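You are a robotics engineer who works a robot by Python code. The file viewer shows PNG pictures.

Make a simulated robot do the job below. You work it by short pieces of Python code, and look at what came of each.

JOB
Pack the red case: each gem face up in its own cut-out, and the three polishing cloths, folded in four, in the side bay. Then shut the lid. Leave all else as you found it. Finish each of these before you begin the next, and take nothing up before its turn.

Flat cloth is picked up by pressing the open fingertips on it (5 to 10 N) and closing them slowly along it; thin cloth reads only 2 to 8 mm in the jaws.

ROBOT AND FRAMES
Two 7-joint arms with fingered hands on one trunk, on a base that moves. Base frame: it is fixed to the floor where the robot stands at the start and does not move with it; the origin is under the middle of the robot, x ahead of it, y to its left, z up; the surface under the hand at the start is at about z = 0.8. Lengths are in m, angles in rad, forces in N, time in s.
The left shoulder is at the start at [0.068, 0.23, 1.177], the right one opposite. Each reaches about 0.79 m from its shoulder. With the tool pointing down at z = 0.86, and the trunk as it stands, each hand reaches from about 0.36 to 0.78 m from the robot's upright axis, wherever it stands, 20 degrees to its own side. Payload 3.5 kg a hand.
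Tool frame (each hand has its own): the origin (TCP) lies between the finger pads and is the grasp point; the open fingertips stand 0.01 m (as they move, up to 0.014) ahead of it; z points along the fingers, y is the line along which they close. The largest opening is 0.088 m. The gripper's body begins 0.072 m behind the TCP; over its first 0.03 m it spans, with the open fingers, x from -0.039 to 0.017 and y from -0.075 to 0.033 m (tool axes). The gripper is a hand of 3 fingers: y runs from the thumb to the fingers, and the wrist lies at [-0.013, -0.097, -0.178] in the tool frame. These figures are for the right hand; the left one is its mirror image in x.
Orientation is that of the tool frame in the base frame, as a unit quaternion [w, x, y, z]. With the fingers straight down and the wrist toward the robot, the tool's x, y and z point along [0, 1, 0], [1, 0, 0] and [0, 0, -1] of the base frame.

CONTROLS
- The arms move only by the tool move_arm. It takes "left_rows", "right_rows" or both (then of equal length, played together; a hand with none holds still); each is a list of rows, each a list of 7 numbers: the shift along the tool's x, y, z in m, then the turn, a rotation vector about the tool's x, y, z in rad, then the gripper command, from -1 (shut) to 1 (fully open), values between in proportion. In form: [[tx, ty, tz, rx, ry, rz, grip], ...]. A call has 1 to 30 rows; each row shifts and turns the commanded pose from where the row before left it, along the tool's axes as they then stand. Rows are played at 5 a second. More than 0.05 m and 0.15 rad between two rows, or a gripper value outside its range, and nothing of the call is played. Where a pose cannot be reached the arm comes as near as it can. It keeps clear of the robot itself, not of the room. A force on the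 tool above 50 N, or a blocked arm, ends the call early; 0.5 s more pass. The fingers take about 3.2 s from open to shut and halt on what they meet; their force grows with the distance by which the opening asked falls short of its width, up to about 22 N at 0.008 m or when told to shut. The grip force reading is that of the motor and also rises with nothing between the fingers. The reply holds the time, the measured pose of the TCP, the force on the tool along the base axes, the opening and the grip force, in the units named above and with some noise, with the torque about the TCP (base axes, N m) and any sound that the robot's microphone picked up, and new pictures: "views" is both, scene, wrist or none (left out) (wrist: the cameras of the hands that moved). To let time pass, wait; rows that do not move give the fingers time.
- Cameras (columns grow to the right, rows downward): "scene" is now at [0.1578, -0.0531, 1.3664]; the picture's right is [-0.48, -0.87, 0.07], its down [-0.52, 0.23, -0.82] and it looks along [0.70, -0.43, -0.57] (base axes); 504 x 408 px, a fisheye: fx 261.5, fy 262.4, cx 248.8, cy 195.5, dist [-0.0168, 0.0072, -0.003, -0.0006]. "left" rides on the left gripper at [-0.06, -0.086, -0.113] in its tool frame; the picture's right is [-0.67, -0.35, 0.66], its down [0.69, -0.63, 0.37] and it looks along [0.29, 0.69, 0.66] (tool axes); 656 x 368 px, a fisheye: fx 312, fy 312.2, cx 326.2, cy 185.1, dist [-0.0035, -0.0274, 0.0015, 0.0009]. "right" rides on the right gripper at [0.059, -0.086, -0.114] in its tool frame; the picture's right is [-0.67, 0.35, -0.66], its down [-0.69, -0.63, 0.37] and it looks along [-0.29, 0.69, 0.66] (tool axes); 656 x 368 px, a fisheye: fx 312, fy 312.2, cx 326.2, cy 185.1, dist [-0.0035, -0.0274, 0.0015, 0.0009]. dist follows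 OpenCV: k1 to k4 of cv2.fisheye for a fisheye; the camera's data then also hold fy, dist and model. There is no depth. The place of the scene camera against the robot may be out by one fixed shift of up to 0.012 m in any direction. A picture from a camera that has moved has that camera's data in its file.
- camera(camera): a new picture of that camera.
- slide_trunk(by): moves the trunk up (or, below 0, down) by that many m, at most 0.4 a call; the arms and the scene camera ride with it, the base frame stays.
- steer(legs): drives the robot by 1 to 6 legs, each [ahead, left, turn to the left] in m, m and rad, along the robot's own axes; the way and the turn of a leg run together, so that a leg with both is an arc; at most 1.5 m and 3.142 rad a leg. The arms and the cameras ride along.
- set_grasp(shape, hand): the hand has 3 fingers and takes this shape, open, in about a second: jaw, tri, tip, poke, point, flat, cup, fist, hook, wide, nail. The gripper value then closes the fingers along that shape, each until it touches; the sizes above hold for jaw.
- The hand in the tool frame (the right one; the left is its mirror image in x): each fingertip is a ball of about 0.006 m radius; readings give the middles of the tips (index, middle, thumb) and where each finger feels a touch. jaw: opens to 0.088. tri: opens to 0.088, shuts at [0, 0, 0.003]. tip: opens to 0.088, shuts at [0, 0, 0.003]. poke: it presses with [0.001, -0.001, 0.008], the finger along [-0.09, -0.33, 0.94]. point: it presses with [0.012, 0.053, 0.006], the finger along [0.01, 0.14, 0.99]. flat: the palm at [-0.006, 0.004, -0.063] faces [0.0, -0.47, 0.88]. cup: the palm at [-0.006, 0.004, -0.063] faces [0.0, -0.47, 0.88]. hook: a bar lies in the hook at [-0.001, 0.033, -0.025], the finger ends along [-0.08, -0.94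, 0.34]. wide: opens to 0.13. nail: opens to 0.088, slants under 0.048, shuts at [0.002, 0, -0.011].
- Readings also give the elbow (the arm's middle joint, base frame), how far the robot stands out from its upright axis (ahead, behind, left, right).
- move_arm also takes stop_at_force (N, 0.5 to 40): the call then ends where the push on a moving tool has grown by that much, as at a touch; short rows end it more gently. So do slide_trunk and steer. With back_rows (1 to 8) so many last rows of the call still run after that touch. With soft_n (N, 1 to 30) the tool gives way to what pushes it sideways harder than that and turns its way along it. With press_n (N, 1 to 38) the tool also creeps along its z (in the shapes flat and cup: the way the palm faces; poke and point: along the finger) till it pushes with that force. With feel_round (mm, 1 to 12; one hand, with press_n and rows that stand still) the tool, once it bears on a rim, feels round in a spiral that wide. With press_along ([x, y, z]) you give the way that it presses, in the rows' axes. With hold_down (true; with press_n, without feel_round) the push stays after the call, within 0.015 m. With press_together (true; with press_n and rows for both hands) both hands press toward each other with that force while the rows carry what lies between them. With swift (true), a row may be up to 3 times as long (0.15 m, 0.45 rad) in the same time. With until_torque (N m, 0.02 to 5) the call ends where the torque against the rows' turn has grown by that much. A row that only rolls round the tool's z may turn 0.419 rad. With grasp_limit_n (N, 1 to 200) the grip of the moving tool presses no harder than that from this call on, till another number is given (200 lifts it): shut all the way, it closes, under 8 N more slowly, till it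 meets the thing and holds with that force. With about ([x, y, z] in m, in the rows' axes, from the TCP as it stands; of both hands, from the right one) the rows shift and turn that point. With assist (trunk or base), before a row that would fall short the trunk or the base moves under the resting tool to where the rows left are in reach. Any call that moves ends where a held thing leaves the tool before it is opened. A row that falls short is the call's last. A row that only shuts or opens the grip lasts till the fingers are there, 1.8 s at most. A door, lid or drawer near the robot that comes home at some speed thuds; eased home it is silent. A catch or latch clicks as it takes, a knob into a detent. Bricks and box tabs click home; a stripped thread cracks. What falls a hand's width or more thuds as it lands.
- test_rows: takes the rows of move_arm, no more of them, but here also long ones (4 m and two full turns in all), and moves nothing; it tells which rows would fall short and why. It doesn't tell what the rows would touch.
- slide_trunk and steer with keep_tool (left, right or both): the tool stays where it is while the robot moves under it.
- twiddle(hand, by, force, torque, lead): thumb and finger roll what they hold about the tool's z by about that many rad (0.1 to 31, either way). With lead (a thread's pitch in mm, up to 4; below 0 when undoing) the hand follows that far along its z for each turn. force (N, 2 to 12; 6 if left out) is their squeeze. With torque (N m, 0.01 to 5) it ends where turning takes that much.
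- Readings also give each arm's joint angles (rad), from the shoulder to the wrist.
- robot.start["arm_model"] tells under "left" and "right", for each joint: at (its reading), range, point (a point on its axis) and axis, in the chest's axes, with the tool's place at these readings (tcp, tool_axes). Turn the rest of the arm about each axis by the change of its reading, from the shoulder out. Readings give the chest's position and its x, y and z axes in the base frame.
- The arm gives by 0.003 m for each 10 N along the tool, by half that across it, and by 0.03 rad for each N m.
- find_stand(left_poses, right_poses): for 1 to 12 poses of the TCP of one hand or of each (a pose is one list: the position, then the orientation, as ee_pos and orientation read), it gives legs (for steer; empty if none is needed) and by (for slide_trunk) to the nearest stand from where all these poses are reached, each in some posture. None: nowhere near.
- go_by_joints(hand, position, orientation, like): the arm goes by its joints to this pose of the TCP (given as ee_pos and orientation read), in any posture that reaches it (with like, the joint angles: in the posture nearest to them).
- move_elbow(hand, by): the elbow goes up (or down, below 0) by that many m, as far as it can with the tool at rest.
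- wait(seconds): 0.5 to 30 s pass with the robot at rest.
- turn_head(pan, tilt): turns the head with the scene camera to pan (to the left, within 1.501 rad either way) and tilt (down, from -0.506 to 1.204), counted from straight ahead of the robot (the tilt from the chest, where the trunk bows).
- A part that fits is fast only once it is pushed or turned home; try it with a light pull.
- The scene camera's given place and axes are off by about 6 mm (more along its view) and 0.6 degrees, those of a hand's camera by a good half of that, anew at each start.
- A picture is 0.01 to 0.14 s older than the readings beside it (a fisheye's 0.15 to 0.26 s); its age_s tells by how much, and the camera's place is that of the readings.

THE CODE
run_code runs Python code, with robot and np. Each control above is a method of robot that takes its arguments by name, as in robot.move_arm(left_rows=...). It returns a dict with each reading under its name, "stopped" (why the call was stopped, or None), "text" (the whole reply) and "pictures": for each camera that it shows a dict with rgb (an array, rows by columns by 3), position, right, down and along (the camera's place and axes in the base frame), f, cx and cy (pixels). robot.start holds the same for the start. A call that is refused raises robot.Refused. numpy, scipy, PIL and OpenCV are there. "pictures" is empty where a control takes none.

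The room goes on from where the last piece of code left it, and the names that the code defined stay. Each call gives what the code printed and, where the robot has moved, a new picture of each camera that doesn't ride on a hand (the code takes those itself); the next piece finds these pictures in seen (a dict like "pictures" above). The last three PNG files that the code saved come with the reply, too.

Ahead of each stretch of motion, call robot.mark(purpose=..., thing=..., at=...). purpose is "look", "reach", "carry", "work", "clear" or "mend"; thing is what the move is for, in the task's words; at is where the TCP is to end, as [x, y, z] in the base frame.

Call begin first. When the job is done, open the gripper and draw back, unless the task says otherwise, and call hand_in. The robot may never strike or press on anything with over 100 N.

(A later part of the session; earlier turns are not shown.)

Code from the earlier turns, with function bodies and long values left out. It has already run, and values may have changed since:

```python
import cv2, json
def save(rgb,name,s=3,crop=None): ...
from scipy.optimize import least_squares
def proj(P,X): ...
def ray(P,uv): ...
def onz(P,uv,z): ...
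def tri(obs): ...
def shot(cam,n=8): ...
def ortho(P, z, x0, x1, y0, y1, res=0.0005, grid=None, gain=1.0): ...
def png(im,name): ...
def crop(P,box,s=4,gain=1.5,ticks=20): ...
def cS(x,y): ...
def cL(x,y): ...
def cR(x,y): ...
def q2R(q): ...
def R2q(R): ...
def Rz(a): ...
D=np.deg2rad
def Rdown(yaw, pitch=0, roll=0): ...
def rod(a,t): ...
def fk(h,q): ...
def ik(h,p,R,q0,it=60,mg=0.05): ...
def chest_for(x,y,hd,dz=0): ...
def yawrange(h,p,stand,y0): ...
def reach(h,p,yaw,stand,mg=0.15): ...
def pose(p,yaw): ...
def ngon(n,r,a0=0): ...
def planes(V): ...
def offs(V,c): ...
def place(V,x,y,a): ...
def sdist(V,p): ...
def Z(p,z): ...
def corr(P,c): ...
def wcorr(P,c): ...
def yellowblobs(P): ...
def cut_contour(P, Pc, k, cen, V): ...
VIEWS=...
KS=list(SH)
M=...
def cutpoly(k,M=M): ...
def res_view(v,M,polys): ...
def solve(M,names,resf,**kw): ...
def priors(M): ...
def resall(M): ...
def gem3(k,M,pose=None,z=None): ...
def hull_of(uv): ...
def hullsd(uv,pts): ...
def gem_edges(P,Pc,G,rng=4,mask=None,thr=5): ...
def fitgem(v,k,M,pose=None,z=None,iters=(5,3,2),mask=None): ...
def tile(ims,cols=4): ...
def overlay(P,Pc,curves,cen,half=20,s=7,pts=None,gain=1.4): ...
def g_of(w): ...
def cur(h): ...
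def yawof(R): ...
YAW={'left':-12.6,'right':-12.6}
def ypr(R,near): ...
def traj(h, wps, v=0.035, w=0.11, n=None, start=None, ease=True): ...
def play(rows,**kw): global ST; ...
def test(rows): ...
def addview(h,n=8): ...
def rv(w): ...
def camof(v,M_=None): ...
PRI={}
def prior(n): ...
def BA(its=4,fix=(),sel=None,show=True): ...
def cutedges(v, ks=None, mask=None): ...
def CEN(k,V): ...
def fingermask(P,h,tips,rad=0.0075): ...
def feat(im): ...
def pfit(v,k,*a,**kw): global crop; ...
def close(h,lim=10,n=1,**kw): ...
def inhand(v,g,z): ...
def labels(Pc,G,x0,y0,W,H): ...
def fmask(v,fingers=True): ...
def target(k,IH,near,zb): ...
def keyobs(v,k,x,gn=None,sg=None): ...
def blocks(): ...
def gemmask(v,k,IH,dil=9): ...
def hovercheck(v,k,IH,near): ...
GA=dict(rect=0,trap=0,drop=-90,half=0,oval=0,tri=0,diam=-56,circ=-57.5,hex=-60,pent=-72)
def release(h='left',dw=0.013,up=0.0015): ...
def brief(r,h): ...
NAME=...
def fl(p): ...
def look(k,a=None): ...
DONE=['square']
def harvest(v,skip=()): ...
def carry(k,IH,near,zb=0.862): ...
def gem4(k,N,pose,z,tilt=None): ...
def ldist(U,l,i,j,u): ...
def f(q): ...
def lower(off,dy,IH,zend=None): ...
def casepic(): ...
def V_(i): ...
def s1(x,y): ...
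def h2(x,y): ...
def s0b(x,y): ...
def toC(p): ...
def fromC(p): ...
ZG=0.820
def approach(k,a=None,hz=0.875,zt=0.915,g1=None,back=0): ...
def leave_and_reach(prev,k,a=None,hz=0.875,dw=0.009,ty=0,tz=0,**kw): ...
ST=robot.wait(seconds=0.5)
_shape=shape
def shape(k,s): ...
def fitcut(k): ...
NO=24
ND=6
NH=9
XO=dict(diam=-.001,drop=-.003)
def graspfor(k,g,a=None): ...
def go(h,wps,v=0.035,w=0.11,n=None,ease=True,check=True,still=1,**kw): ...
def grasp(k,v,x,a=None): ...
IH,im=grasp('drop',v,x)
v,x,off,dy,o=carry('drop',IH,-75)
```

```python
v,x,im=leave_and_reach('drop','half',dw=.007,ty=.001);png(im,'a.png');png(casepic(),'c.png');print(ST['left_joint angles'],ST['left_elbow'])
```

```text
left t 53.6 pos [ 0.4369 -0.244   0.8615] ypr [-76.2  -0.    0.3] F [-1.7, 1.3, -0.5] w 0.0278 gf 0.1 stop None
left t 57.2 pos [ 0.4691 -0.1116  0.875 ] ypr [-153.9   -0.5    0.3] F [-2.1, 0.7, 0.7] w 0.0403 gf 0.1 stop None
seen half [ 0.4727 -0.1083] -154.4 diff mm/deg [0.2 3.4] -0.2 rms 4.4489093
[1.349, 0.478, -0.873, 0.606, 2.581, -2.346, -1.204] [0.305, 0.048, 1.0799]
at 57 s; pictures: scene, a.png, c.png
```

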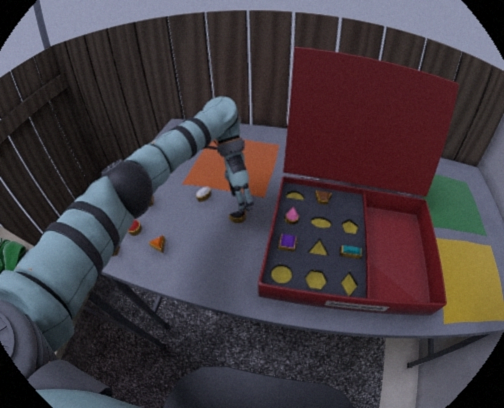

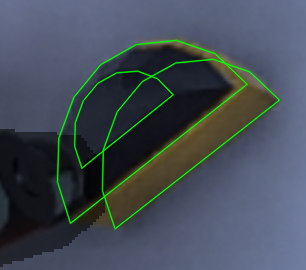

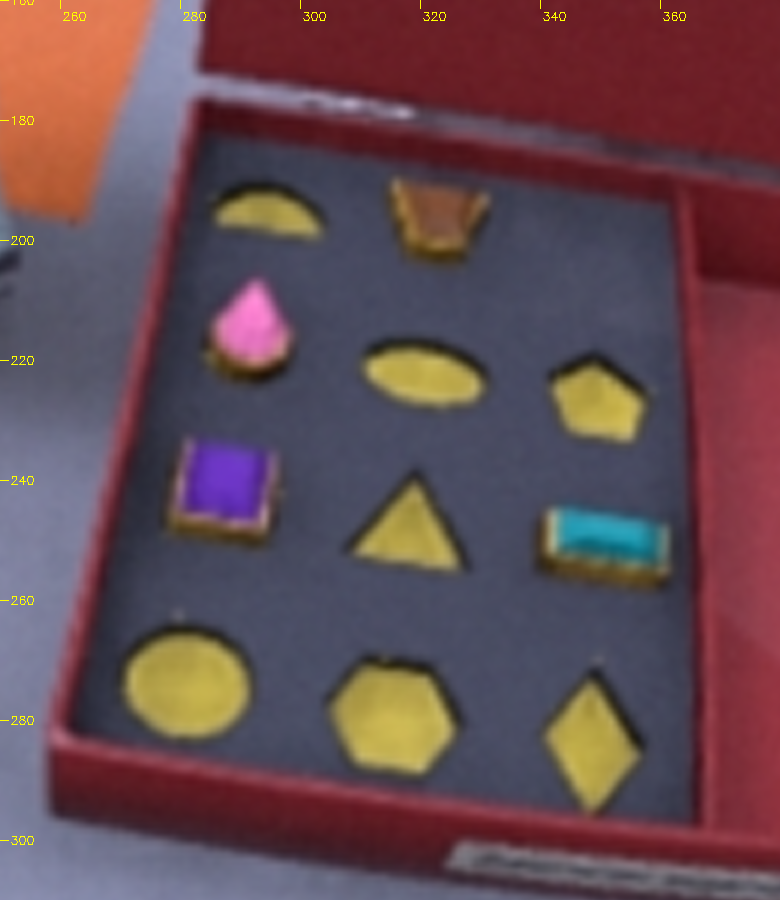

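```python
ST=robot.wait(seconds=0.5);brief(ST,'left')
VIEWS.pop()
v,x,im=look('half');png(im,'a.png');png(crop(v['P'],(0,0,656,368),2,1.2),'b.png')
```

```text
left t 57.7 pos [ 0.4691 -0.1118  0.8752] ypr [-153.8   -0.4    0.2] F [-2.3, 0.8, 0.6] w 0.0403 gf 0.0 stop None
seen half [ 0.4721 -0.1116] -153.9 diff mm/deg [-0.4  0. ] 0.3 rms 4.3987875
at 58 s; pictures: scene, a.png, b.png
```

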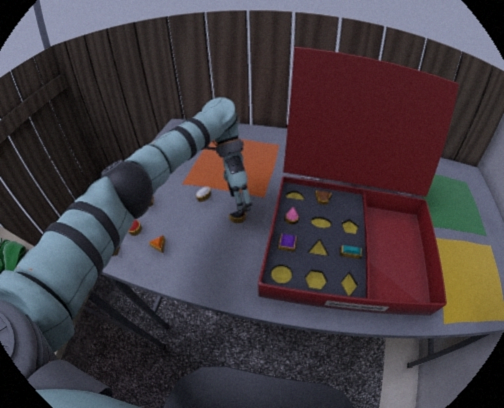

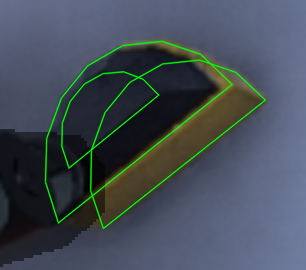

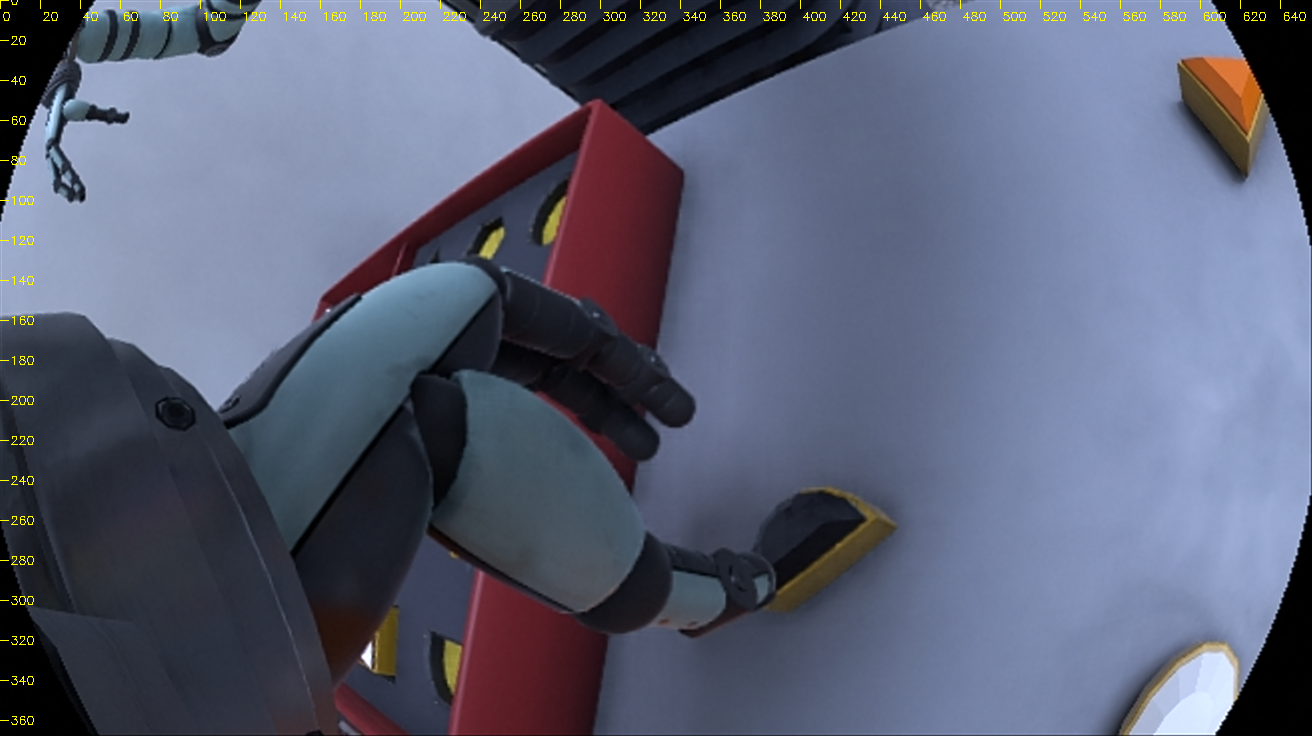

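```python
_go=go
def go(h,wps,still=3,**kw):return _go(h,wps,still=still,**kw)
IH,im=grasp('half',v,x);png(cv2.resize(im,None,fx=2,fy=2),'a.png')
assert 0.015<ST['left_grip_width']<0.028
p,y=target('half',IH,-12,0.862);print(p,y)
p0=cur('left')[0];y0=YAW['left']
wps=[(p0+[0,0,.035],y0,None),([p0[0]-.005,p0[1]-.025,.908],y0+40,None),([p[0]-.015,p[1]+.025,.91],y-15,None),(p,y,None)]
robot.mark(purpose='carry',thing=NAME['half'],at=fl([p[0],p[1],.862]))
go('left',wps,w=0.135)
def athover(k,IH,near=0):
    v=addview('left');m=gemmask(v,k,IH);hd=M['hd'][0]
    for d in DONE:cv2.fillConvexPoly(m,cv2.convexHull(proj(camof(v),gem4(d,M,np.r_[M['c_'+d],hd],.84)).reshape(-1,2).astype(np.int32)),1)
    v['cut']=cutedges(v,[q for q in KS if q not in DONE and q!=k],cv2.dilate(m,np.ones((7,7),np.uint8)));print({q:len(c) for q,c in v['cut'].items()})
    BA(2,fix=('clr','gh','sh'),show=False);IH['p'][2]=IH['Tz']-M['zt'][0]
    return (v,)+hovercheck(v,k,IH,near)
v,x,off,dy,o=athover('half',IH);png(o,'b.png');print(ST['left_fingertips'],inhand(v,x,x[3]))
```

```text
left t 58.9 pos [ 0.4699 -0.1105  0.8203] ypr [-154.3    0.1   -0.1] F [-0.5, 0.8, 0.1] w 0.0361 gf 0.1 stop None
left t 60.3 pos [ 0.4701 -0.1104  0.8203] ypr [-154.3    0.2   -0.1] F [-0.6, 1.0, 0.2] w 0.0189 gf 9.6 stop None
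    ['left_touch: [[-0.0045, 0.0113, 0.0032], [0.0091, 0.0104, 0.0028], [0.0, -0.0141, 0.0018]]']
   tips [[-0.0053, 0.0138, 0.0038], [0.0101, 0.0148, 0.0033], [-0.0001, -0.017, 0.0018]]
   expected w 0.021099999999999997
   in hand {'p': array([ 0.0024, -0.0021,  0.0199]), 'dy': np.float64(0.6794953491366869), 'Tz': np.float64(0.8203)} shift on closing [ 0.9 -0. ] 0.5
[ 0.5137 -0.2637  0.8819] -13.257559762574713
left t 66.0 pos [ 0.514  -0.2642  0.8817] ypr [-13.2   0.1   0.2] F [-1.4, 1.0, -0.6] w 0.0184 gf 9.8 stop None
    ['left_touch: [[-0.005, 0.0108, 0.0036], [0.0078, 0.0108, 0.0025], [-0.0018, -0.014, 0.0033]]']
{'oval': 165, 'pent': 25}
gem moved in hand (mm,deg) [-0.67   0.295] -0.1 to go [0.2848 0.0595] 0.1 bottom z 0.8618 rms 8.205357
[[-0.0062, 0.0142, 0.0032], [0.0091, 0.0151, 0.0029], [-0.0009, -0.0177, 0.0015]] {'p': array([ 0.0026, -0.0028,  0.0199]), 'dy': np.float64(0.573489519143294)}
at 66 s; pictures: scene, a.png, b.png
```

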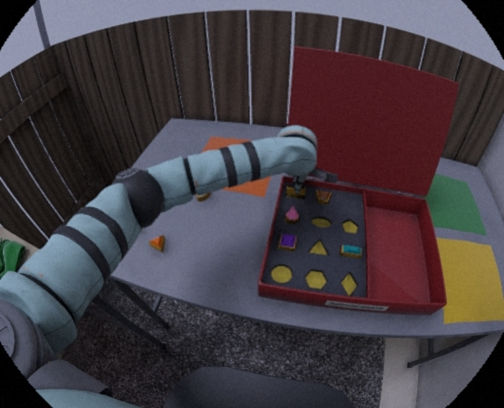

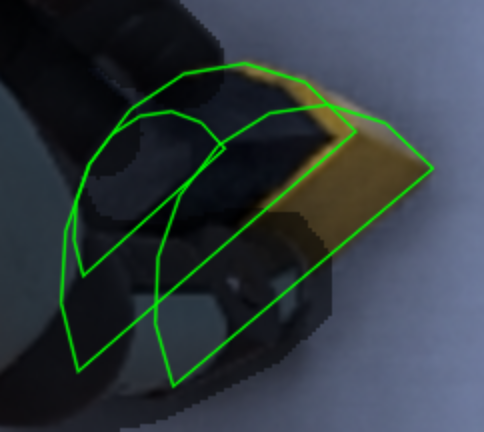

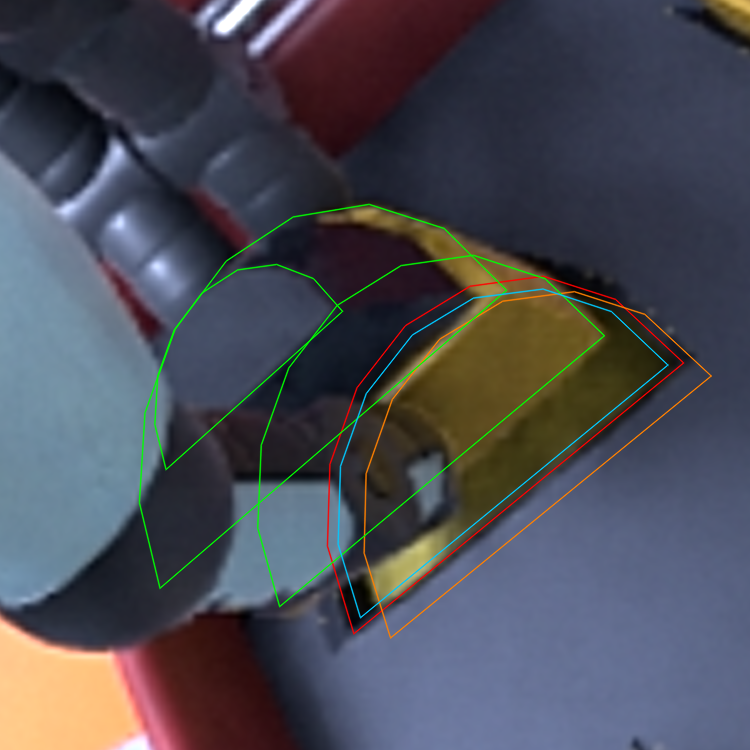

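```python
png(lower(off,dy,IH,0.862),'a.png')
```

```text
left t 67.7 pos [ 0.5145 -0.2641  0.8618] ypr [-13.2  -0.   -0.3] F [-0.2, -0.9, -0.3] w 0.0184 gf 10.3 stop None
    ['left_touch: [[-0.006, 0.0108, 0.0028], [0.0083, 0.0114, 0.0024], [-0.0013, -0.0141, 0.0016]]']
   aim [ 0.5143 -0.2641  0.862 ] short by mm -0.2
at 68 s; pictures: scene, a.png
```

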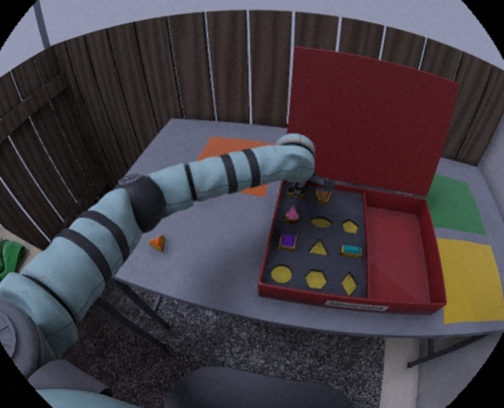

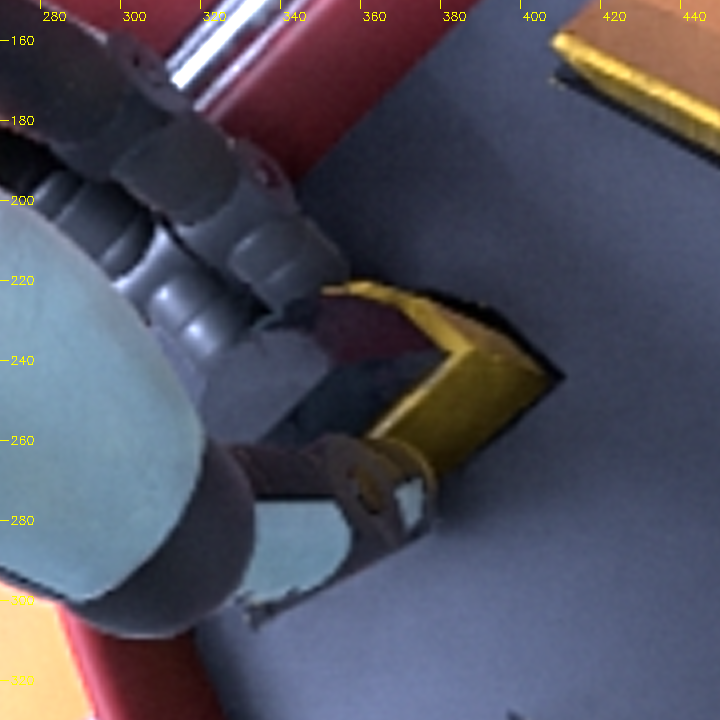

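```python
v,x,im=leave_and_reach('half','oval',dw=.006,ty=-.001);png(im,'a.png');png(casepic(),'c.png');png(crop(v['P'],(0,0,656,368),2,1.2),'b.png')
```

```text
left t 68.5 pos [ 0.5138 -0.2639  0.862 ] ypr [-13.2  -0.   -0.3] F [-1.0, -0.6, -0.2] w 0.0207 gf 0.0 stop None
    ['left_touch: [-, [0.009, 0.0363, -0.0077], -]']
left t 71.8 pos [ 0.554  -0.007   0.8758] ypr [48.8 -0.1  0. ] F [-1.4, 0.4, -1.3] w 0.0467 gf 0.2 stop None
seen oval [ 0.5532 -0.0068] 50.7 diff mm/deg [-0.4  0.3] 2.1 rms 4.4645147
at 72 s; pictures: scene, a.png, c.png, b.png
```

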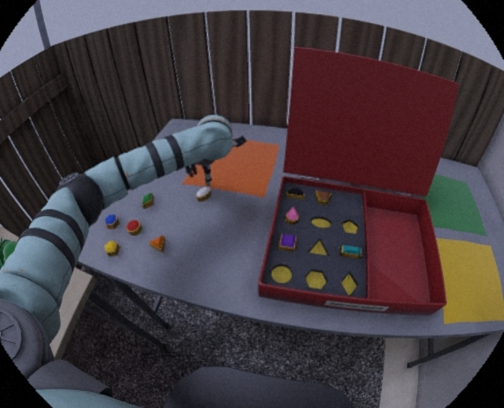

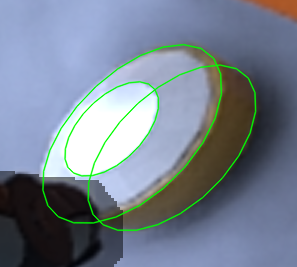

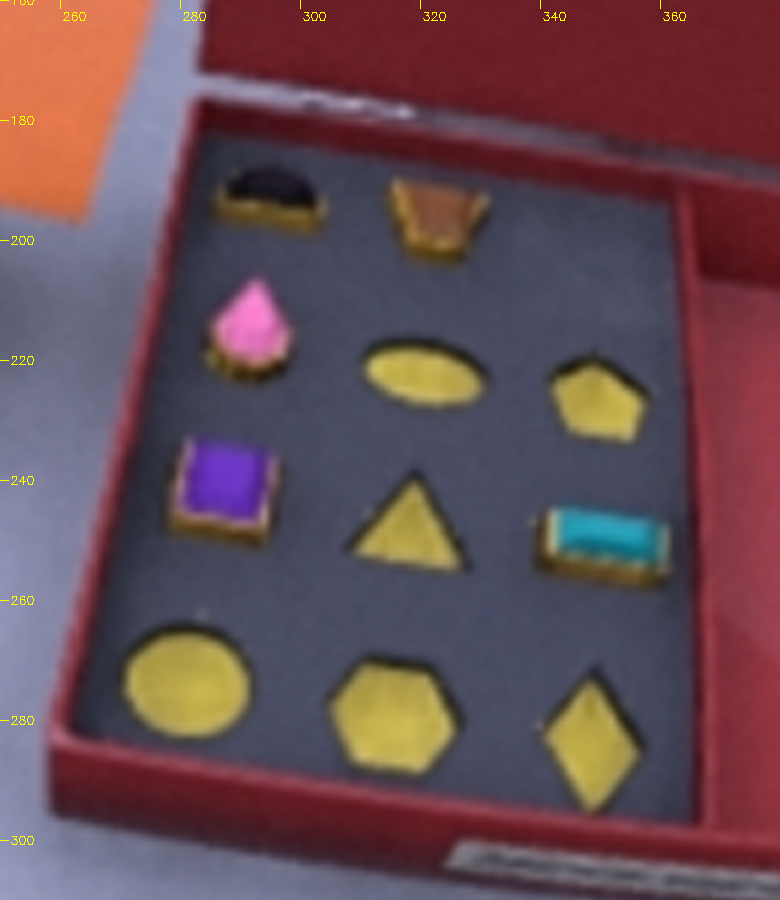

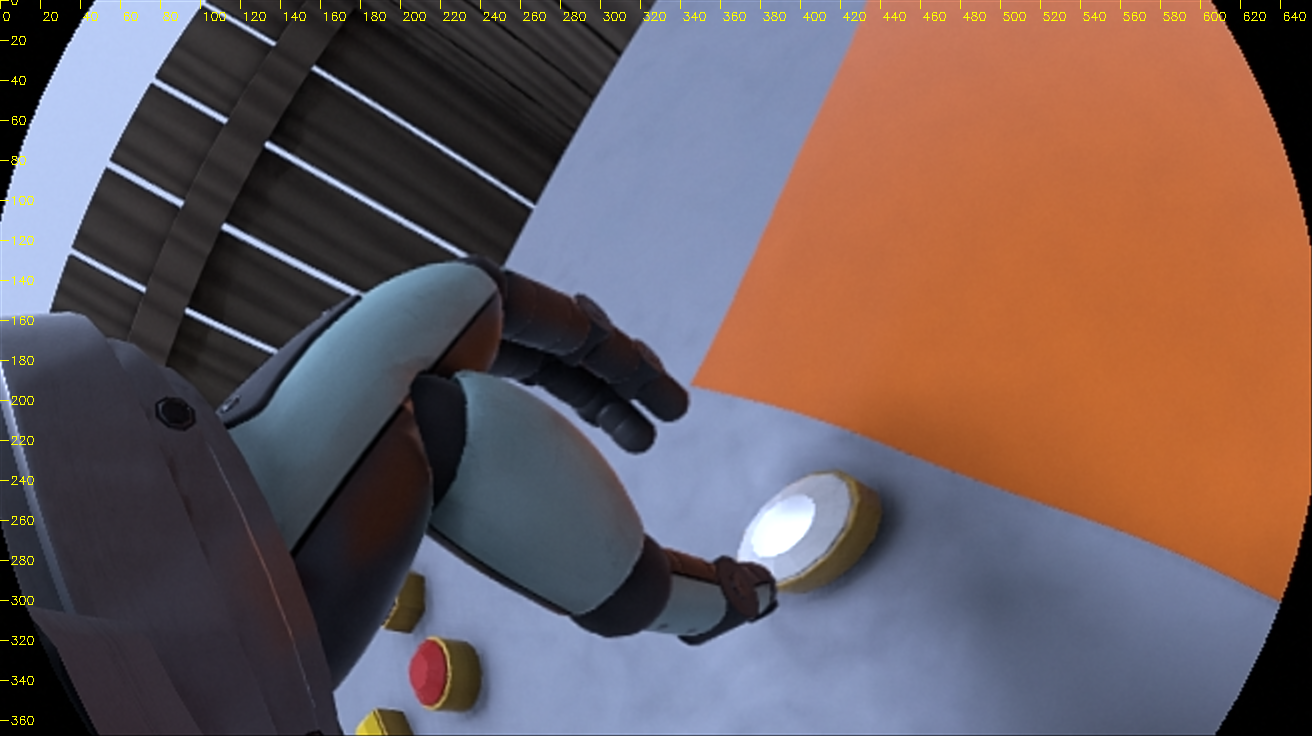

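```python
NO=16;M['s_oval']=np.array([14.64,24.42])
x,rms,im=pfit(v,'oval',x[:3],mask=fmask(v),its=12);print(x,np.rad2deg(x[2]),rms)
IH,im=grasp('oval',v,x);png(cv2.resize(im,None,fx=2,fy=2),'a.png')
assert 0.02<ST['left_grip_width']<0.032
v,x,off,dy,o=carry('oval',IH,-12);png(o,'b.png');print(ST['left_fingertips'],inhand(v,x,x[3]))
```

```text
[ 0.5532 -0.0067  0.8689  0.8004  0.      0.    ] 49.782643465215884 4.639363
left t 73.1 pos [ 0.5547 -0.0074  0.8192] ypr [49.9 -0.3 -0.1] F [-1.5, 0.8, 0.3] w 0.0414 gf 0.0 stop None
left t 74.5 pos [ 0.5548 -0.0073  0.8194] ypr [49.9 -0.3 -0.1] F [-1.3, 0.7, 0.2] w 0.023 gf 10.0 stop None
    ['left_touch: [[-0.0039, 0.014, 0.0031], [0.0079, 0.0139, 0.0038], [0.0007, -0.0143, 0.0031]]']
   tips [[-0.0052, 0.0183, 0.0028], [0.0092, 0.0178, 0.0029], [-0.0003, -0.019, 0.0029]]
   expected w 0.025400000000000002
   in hand {'p': array([ 0.001 , -0.0005,  0.0189]), 'dy': np.float64(-2.6208117027782194), 'Tz': np.float64(0.8194)} shift on closing [ 0.6 -0.1] -2.5
left t 78.0 pos [ 0.4211 -0.3187  0.8827] ypr [-9.9  0.2 -0.3] F [-0.3, 0.5, -0.9] w 0.0232 gf 10.5 stop None
    ['left_touch: [[-0.0034, 0.0143, 0.0024], [0.0089, 0.0141, 0.0029], [-0.0003, -0.0137, 0.0031]]']
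{'tri': 46, 'pent': 142}
gem moved in hand (mm,deg) [ 0.0925 -0.5252] -1.3 to go [1.0634 1.899 ] 1.3 bottom z 0.8638 rms 5.945871
[[-0.0052, 0.0183, 0.0028], [0.0092, 0.0178, 0.0029], [0.0, -0.0193, 0.0022]] {'p': array([ 0.0001, -0.0006,  0.0189]), 'dy': np.float64(-3.9081311761550577)}
at 78 s; pictures: scene, a.png, b.png
```

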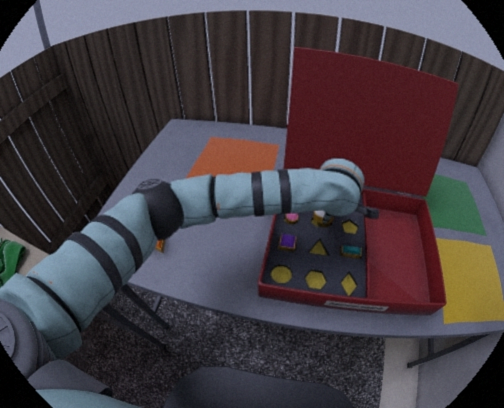

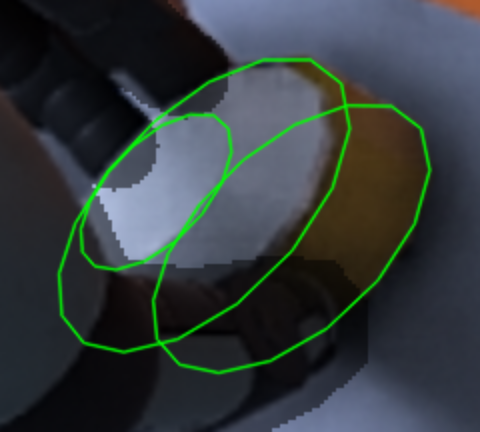

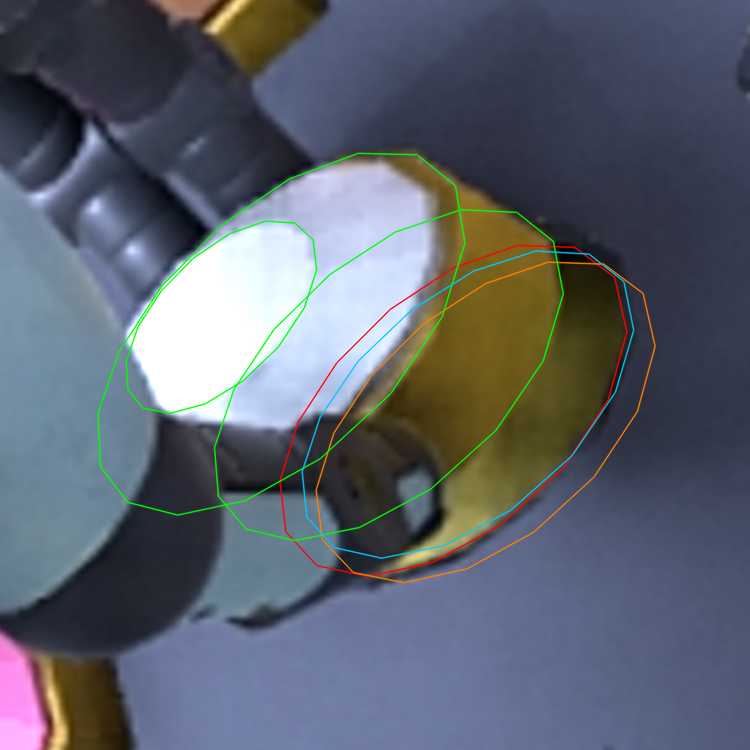

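```python
def free_seat():
    return abs(ST['left_force'][2])<3 and ST['left_ee_pos'][2]<0.8635 and not ST['stopped']
png(lower(off*0.9,0,IH,0.8612),'b.png')
assert free_seat()
v,x,im=leave_and_reach('oval','tri');png(im,'a.png');png(casepic(),'c.png')
```

```text
left t 80.3 pos [ 0.4222 -0.3175  0.8638] ypr [-10.    0.    0.2] F [-1.0, -0.2, 0.9] w 0.0232 gf 10.1 stop stopped in row 7 (left hand): the force on the tool changed by as much as was asked; the commanded pose now lies on the row's line, as far along as the tool got
    ['left_touch: [[-0.0051, 0.0143, 0.0032], [0.0078, 0.0132, 0.0031], [0.0001, -0.0138, 0.0029]]', "stopped in row 7 (left hand): the force on the tool changed by as much as was asked; the commanded pose now lies on the row's line, as far along as the tool got"]
   aim [ 0.422  -0.3171  0.8612] short by mm 2.6
Traceback (most recent call last):
  File "code44", line 5, in <module>
    assert free_seat()
           ~~~~~~~~~^^
AssertionError
at 80 s; pictures: scene, b.png
```

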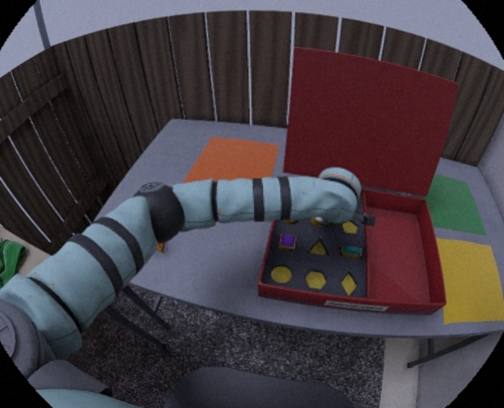

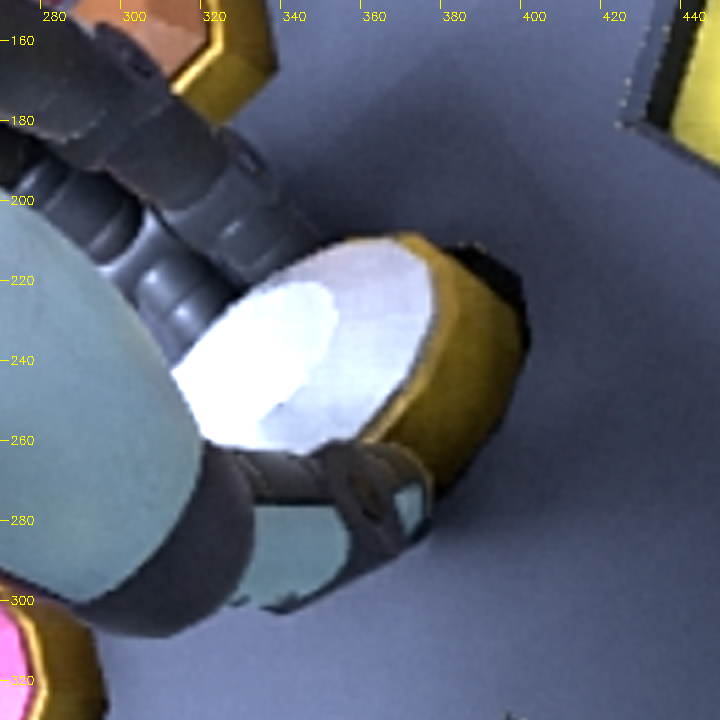

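```python
v=addview('left');m=gemmask(v,'oval',IH);v['cut']=cutedges(v,['pent','tri'],m);BA(2,fix=('clr','gh','sh'),show=False)
x,off,dy,o=hovercheck(v,'oval',IH,0);png(o,'a.png');print(inhand(v,x,x[3]),M['zf'],M['v%d'%v['id']]);png(crop(v['P'],(300,180,430,310),9,2.2,10),'b.png')
```

```text
gem moved in hand (mm,deg) [ 0.3666 -1.0411] -1.7 to go [-0.4599  0.9009] 1.8 bottom z 0.8449 rms 8.507692
{'p': array([-0.0001, -0.0002,  0.0189]), 'dy': np.float64(-4.307764372217303)} [0.8469] [-0.0002 -0.0001 -0.0003 -0.0001  0.0004  0.0004]
at 80 s; pictures: a.png, b.png
```

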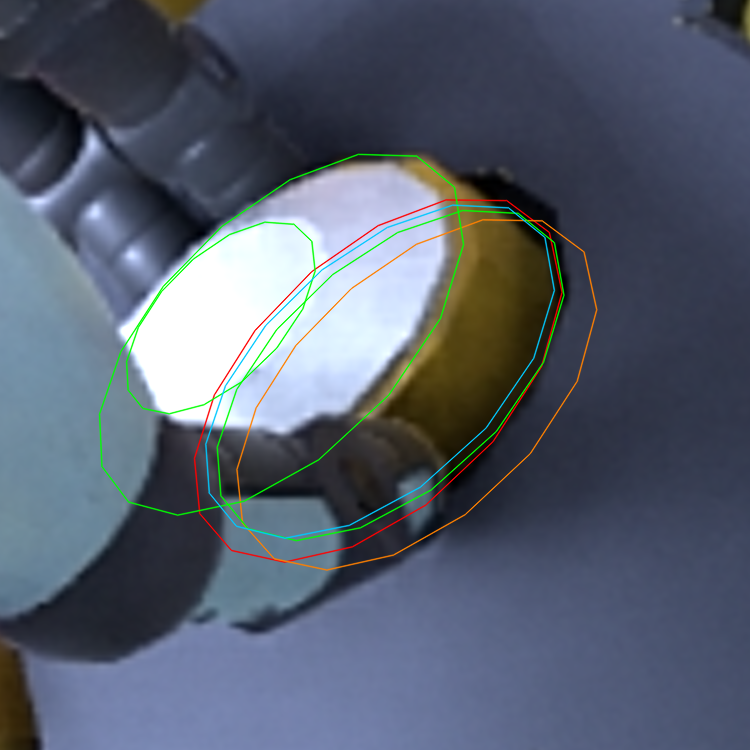

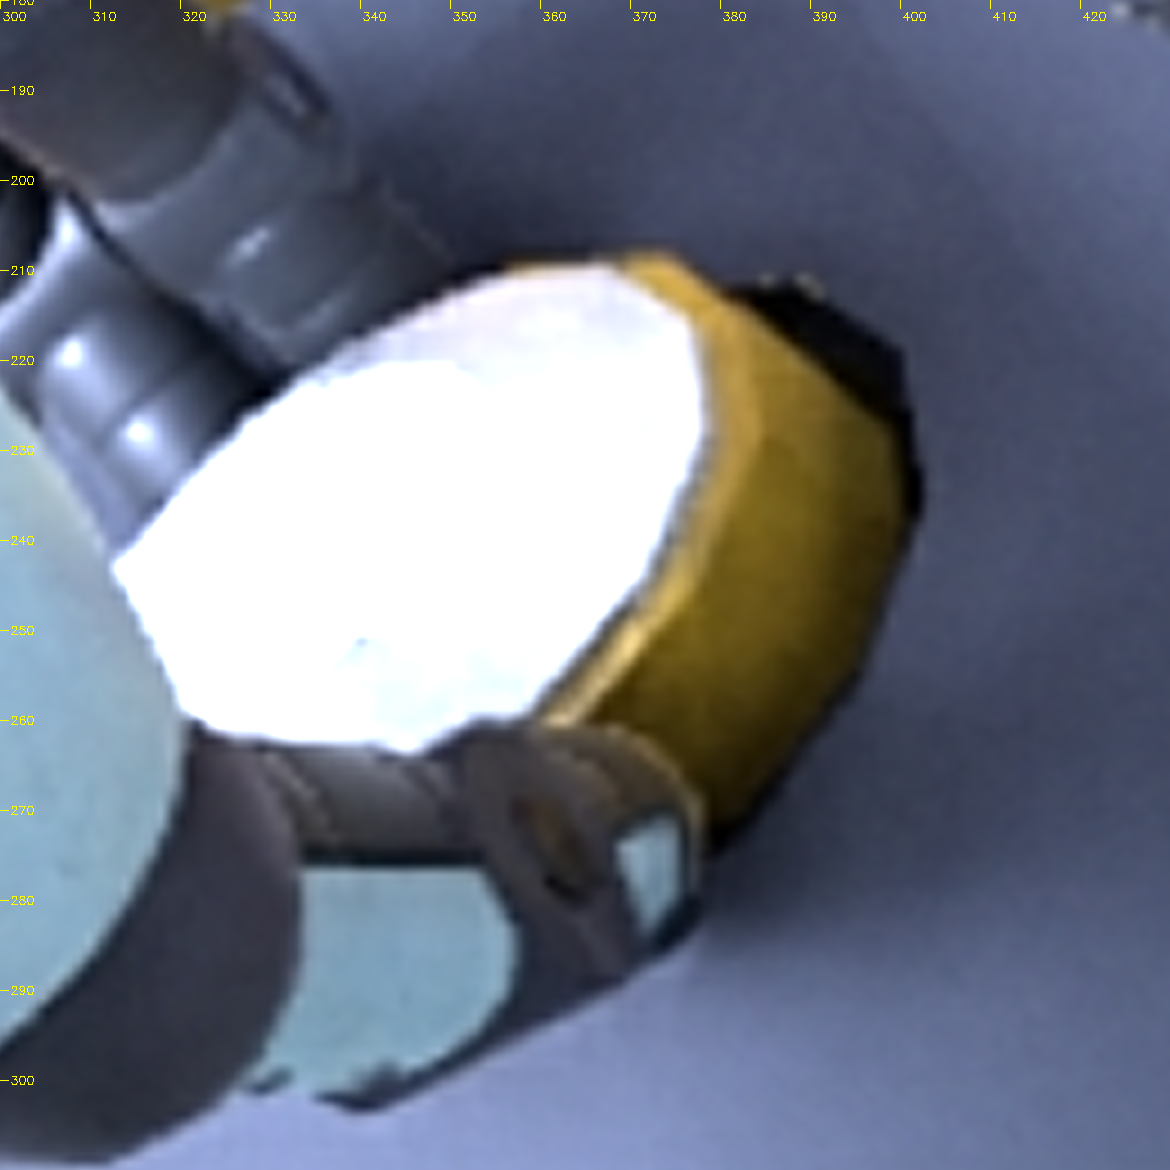

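```python
p,R=cur('left');y=ypr(R,YAW['left'])[0]+1.8
rows,B=traj('left',[(p+[0.0,.0008,-.0025],y,None)],n=3,ease=False)
r=play({'left':rows+[[0,0,0,0,0,0,-1.]]},stop_at_force=7)
png(crop(shot('left',4),(270,150,450,330),4,1.8),'b.png')
```

```text
left t 81.3 pos [ 0.4222 -0.3173  0.8619] ypr [-8.5 -0.  -0.2] F [-1.1, -6.1, 3.4] w 0.0237 gf 9.6 stop None
    ['left_touch: [[-0.0056, 0.0143, 0.003], [0.0073, 0.0148, 0.0036], [0.0004, -0.0141, 0.003]]']
at 81 s; pictures: scene, b.png
```

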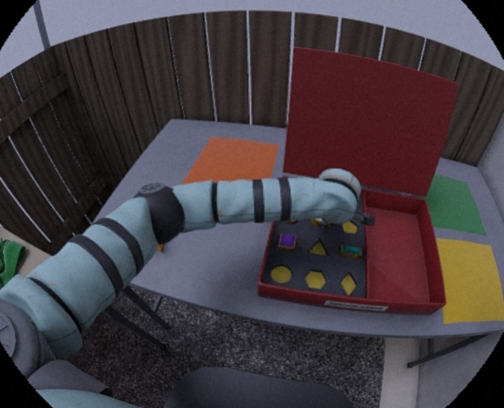

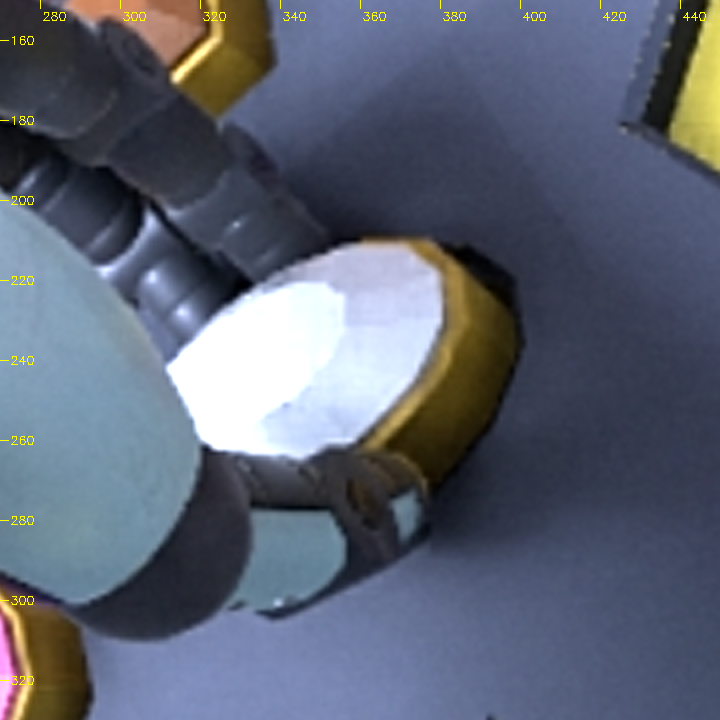

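```python
r=play({'left':[[-.0015,0,.0003,0,0,0,-1.]]})
v,x,im=leave_and_reach('oval','tri');png(im,'a.png');png(casepic(),'c.png')
```

```text
left t 81.8 pos [ 0.4219 -0.318   0.8617] ypr [-8.4 -0.  -0.2] F [-0.9, -2.2, 3.8] w 0.0237 gf 10.0 stop None
    ['left_touch: [[-0.0056, 0.0141, 0.0035], [0.0085, 0.0141, 0.0019], [0.001, -0.015, 0.0034]]']
left t 83.4 pos [ 0.4222 -0.3178  0.8614] ypr [-8.3 -0.  -0.2] F [-0.8, 1.0, -0.3] w 0.0315 gf 0.1 stop None
left t 87.1 pos [0.3793 0.088  0.8744] ypr [-26.2   0.1   0.1] F [-0.3, -0.5, -1.3] w 0.0492 gf 0.1 stop None
seen tri [0.3796 0.0893] -25.7 diff mm/deg [1.9 0. ] 0.7 rms 3.482179
at 87 s; pictures: scene, a.png, c.png
```

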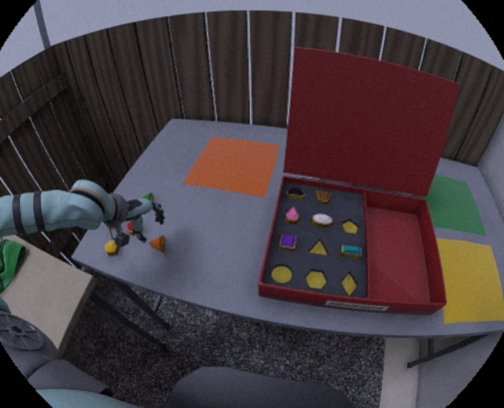

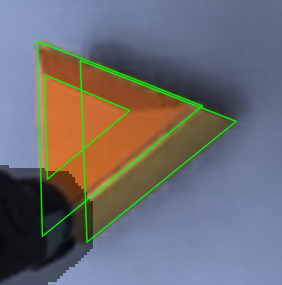

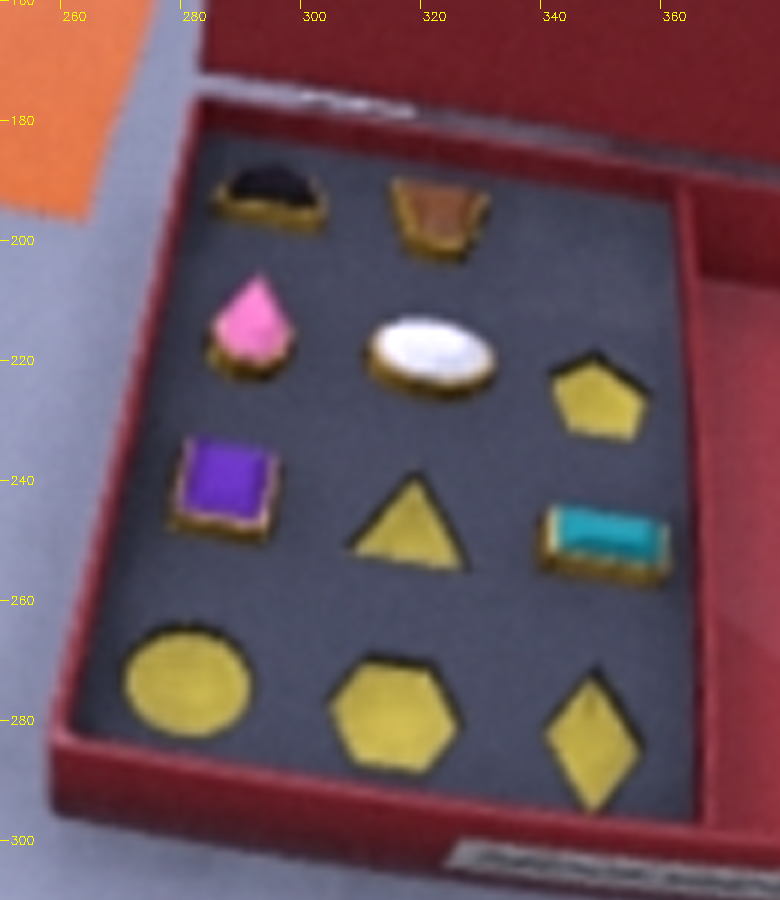

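```python
XO['tri']=.0018
IH,im=grasp('tri',v,x);png(cv2.resize(im,None,fx=2,fy=2),'a.png')
assert 0.02<ST['left_grip_width']<0.04
v,x,off,dy,o=carry('tri',IH,-12);png(o,'b.png');print(ST['left_fingertips'],inhand(v,x,x[3]))
def seatcheck(v,ks,mask=None):
    ims=[]
    for k in ks:
        g=np.r_[M['c_'+k],M['hd'][0]];zb=M['zf'][0]-M['dep'][0];Pc=camof(v);G=gem4(k,M,g,zb);uv=proj(Pc,G).reshape(-1,2)
        if uv[:,0].min()<5 or uv[:,0].max()>v['P']['rgb'].shape[1]-5 or uv[:,1].min()<-10 or uv[:,1].max()>v['P']['rgb'].shape[0]+10:continue
        h=int(np.ptp(uv,axis=0).max()/2+10)
        ims.append(overlay(v['P'],Pc,[(G[1],(0,255,0)),(G[3],(0,255,0)),(Z(offs(cutpoly(k),.0015),M['zf'][0]+.002),(255,0,0))],G[1].mean(0),h,max(2,int(200/h)),gain=1.5))
    return tile(ims,3) if ims else None
png(seatcheck(v,DONE),'c.png')
```

```text
left t 88.4 pos [0.3816 0.0856 0.8197] ypr [-25.9   0.2  -0. ] F [-1.3, 0.8, 0.0] w 0.0437 gf 0.2 stop None
left t 90.6 pos [0.3816 0.0856 0.8196] ypr [-25.9   0.2  -0. ] F [-1.2, 0.8, -0.2] w 0.0221 gf 7.4 stop None
    ['left_touch: [[-0.0022, 0.0072, 0.004], [0.0059, 0.0177, 0.0032], [0.0014, -0.0191, 0.0012]]']
   tips [[-0.0058, 0.0094, 0.004], [0.0087, 0.0184, 0.0038], [0.0013, -0.0239, 0.0017]]
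   expected w 0.0275
   in hand {'p': array([ 0.0042, -0.0069,  0.0187]), 'dy': np.float64(-0.9670428283700865), 'Tz': np.float64(0.8196)} shift on closing [-2.   3.1] -1.1
left t 94.5 pos [ 0.3528 -0.3057  0.8812] ypr [-11.8  -0.5   0. ] F [-1.4, 1.4, -1.7] w 0.0216 gf 7.2 stop None
    ['left_touch: [[-0.003, 0.006, 0.0039], [0.0054, 0.0176, 0.0018], [0.0013, -0.019, 0.0026]]']
{'diam': 121, 'hex': 34, 'pent': 98}
gem moved in hand (mm,deg) [-0.5342 -0.0804] 2.5 to go [0.137  0.6911] -2.3 bottom z 0.8623 rms 8.003865
[[-0.0058, 0.0094, 0.004], [0.0104, 0.0188, 0.0022], [0.0013, -0.0246, 0.0031]] {'p': array([ 0.0038, -0.0078,  0.0188]), 'dy': np.float64(1.5450242148127717)}
at 95 s; pictures: scene, a.png, b.png, c.png
```

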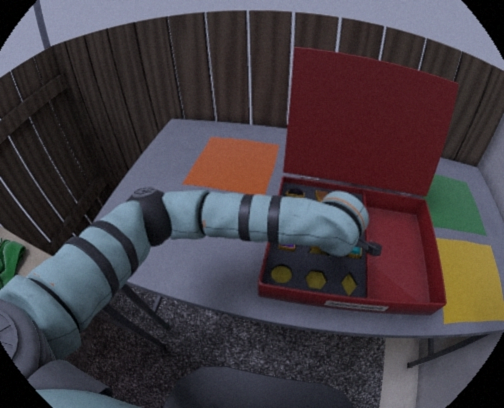

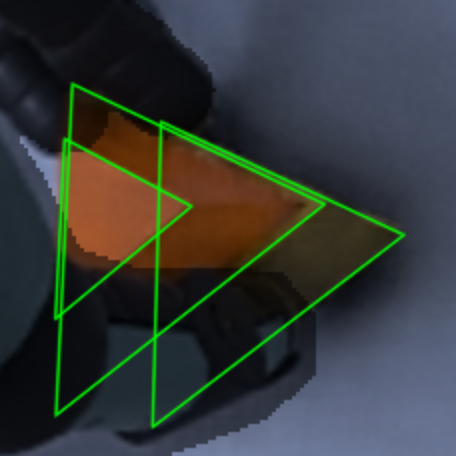

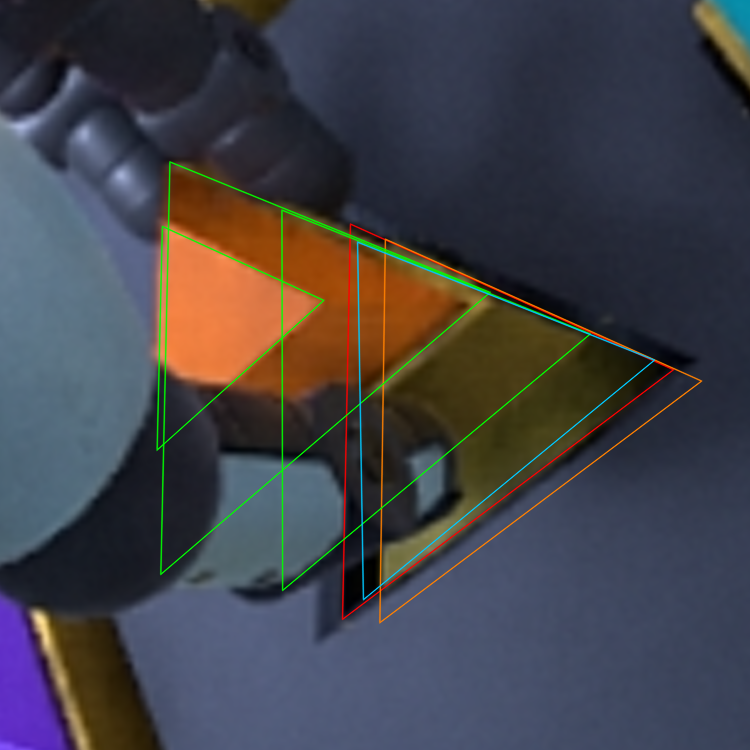

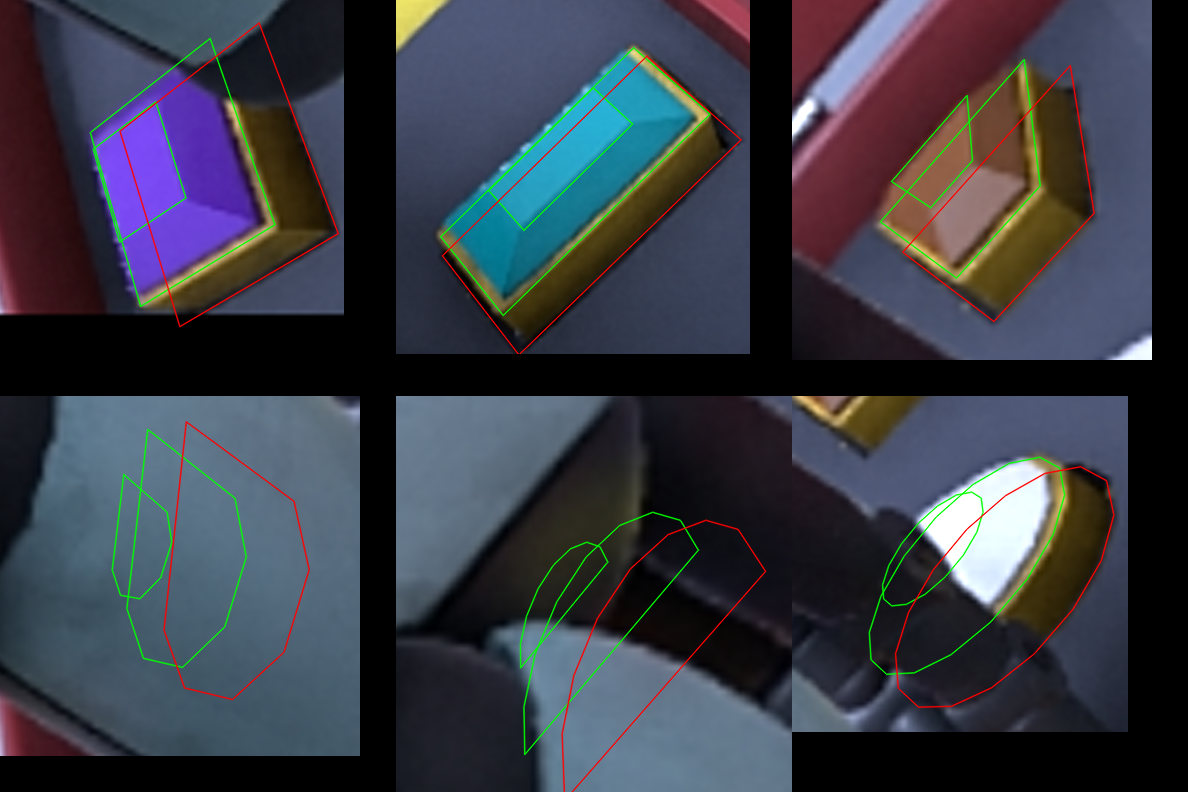

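```python
png(lower(off,dy*.75,IH,0.8615),'b.png')
assert free_seat()
v,x,im=leave_and_reach('tri','diam',dw=.014);png(im,'a.png');png(casepic(),'c.png')
```

```text
left t 96.2 pos [ 0.3532 -0.3052  0.8616] ypr [-13.3   0.2  -0.1] F [-2.5, 0.0, -1.0] w 0.0216 gf 7.2 stop None
    ['left_touch: [[-0.0017, 0.0067, 0.0044], [0.006, 0.0168, 0.0026], [0.001, -0.0207, 0.003]]']
   aim [ 0.3529 -0.3052  0.8615] short by mm 0.1
left t 97.7 pos [ 0.3532 -0.305   0.8619] ypr [-13.3   0.1  -0.1] F [-2.2, 0.4, -0.8] w 0.0363 gf 0.0 stop None
left t 102.1 pos [0.5294 0.1615 0.8743] ypr [-76.1   0.1  -0.2] F [-1.6, 0.4, -0.5] w 0.0474 gf 0.0 stop None
seen diam [0.5278 0.1615] -21.5 diff mm/deg [-1.5  0.3] -1.4 rms 4.9172683
at 102 s; pictures: scene, b.png, a.png, c.png
```

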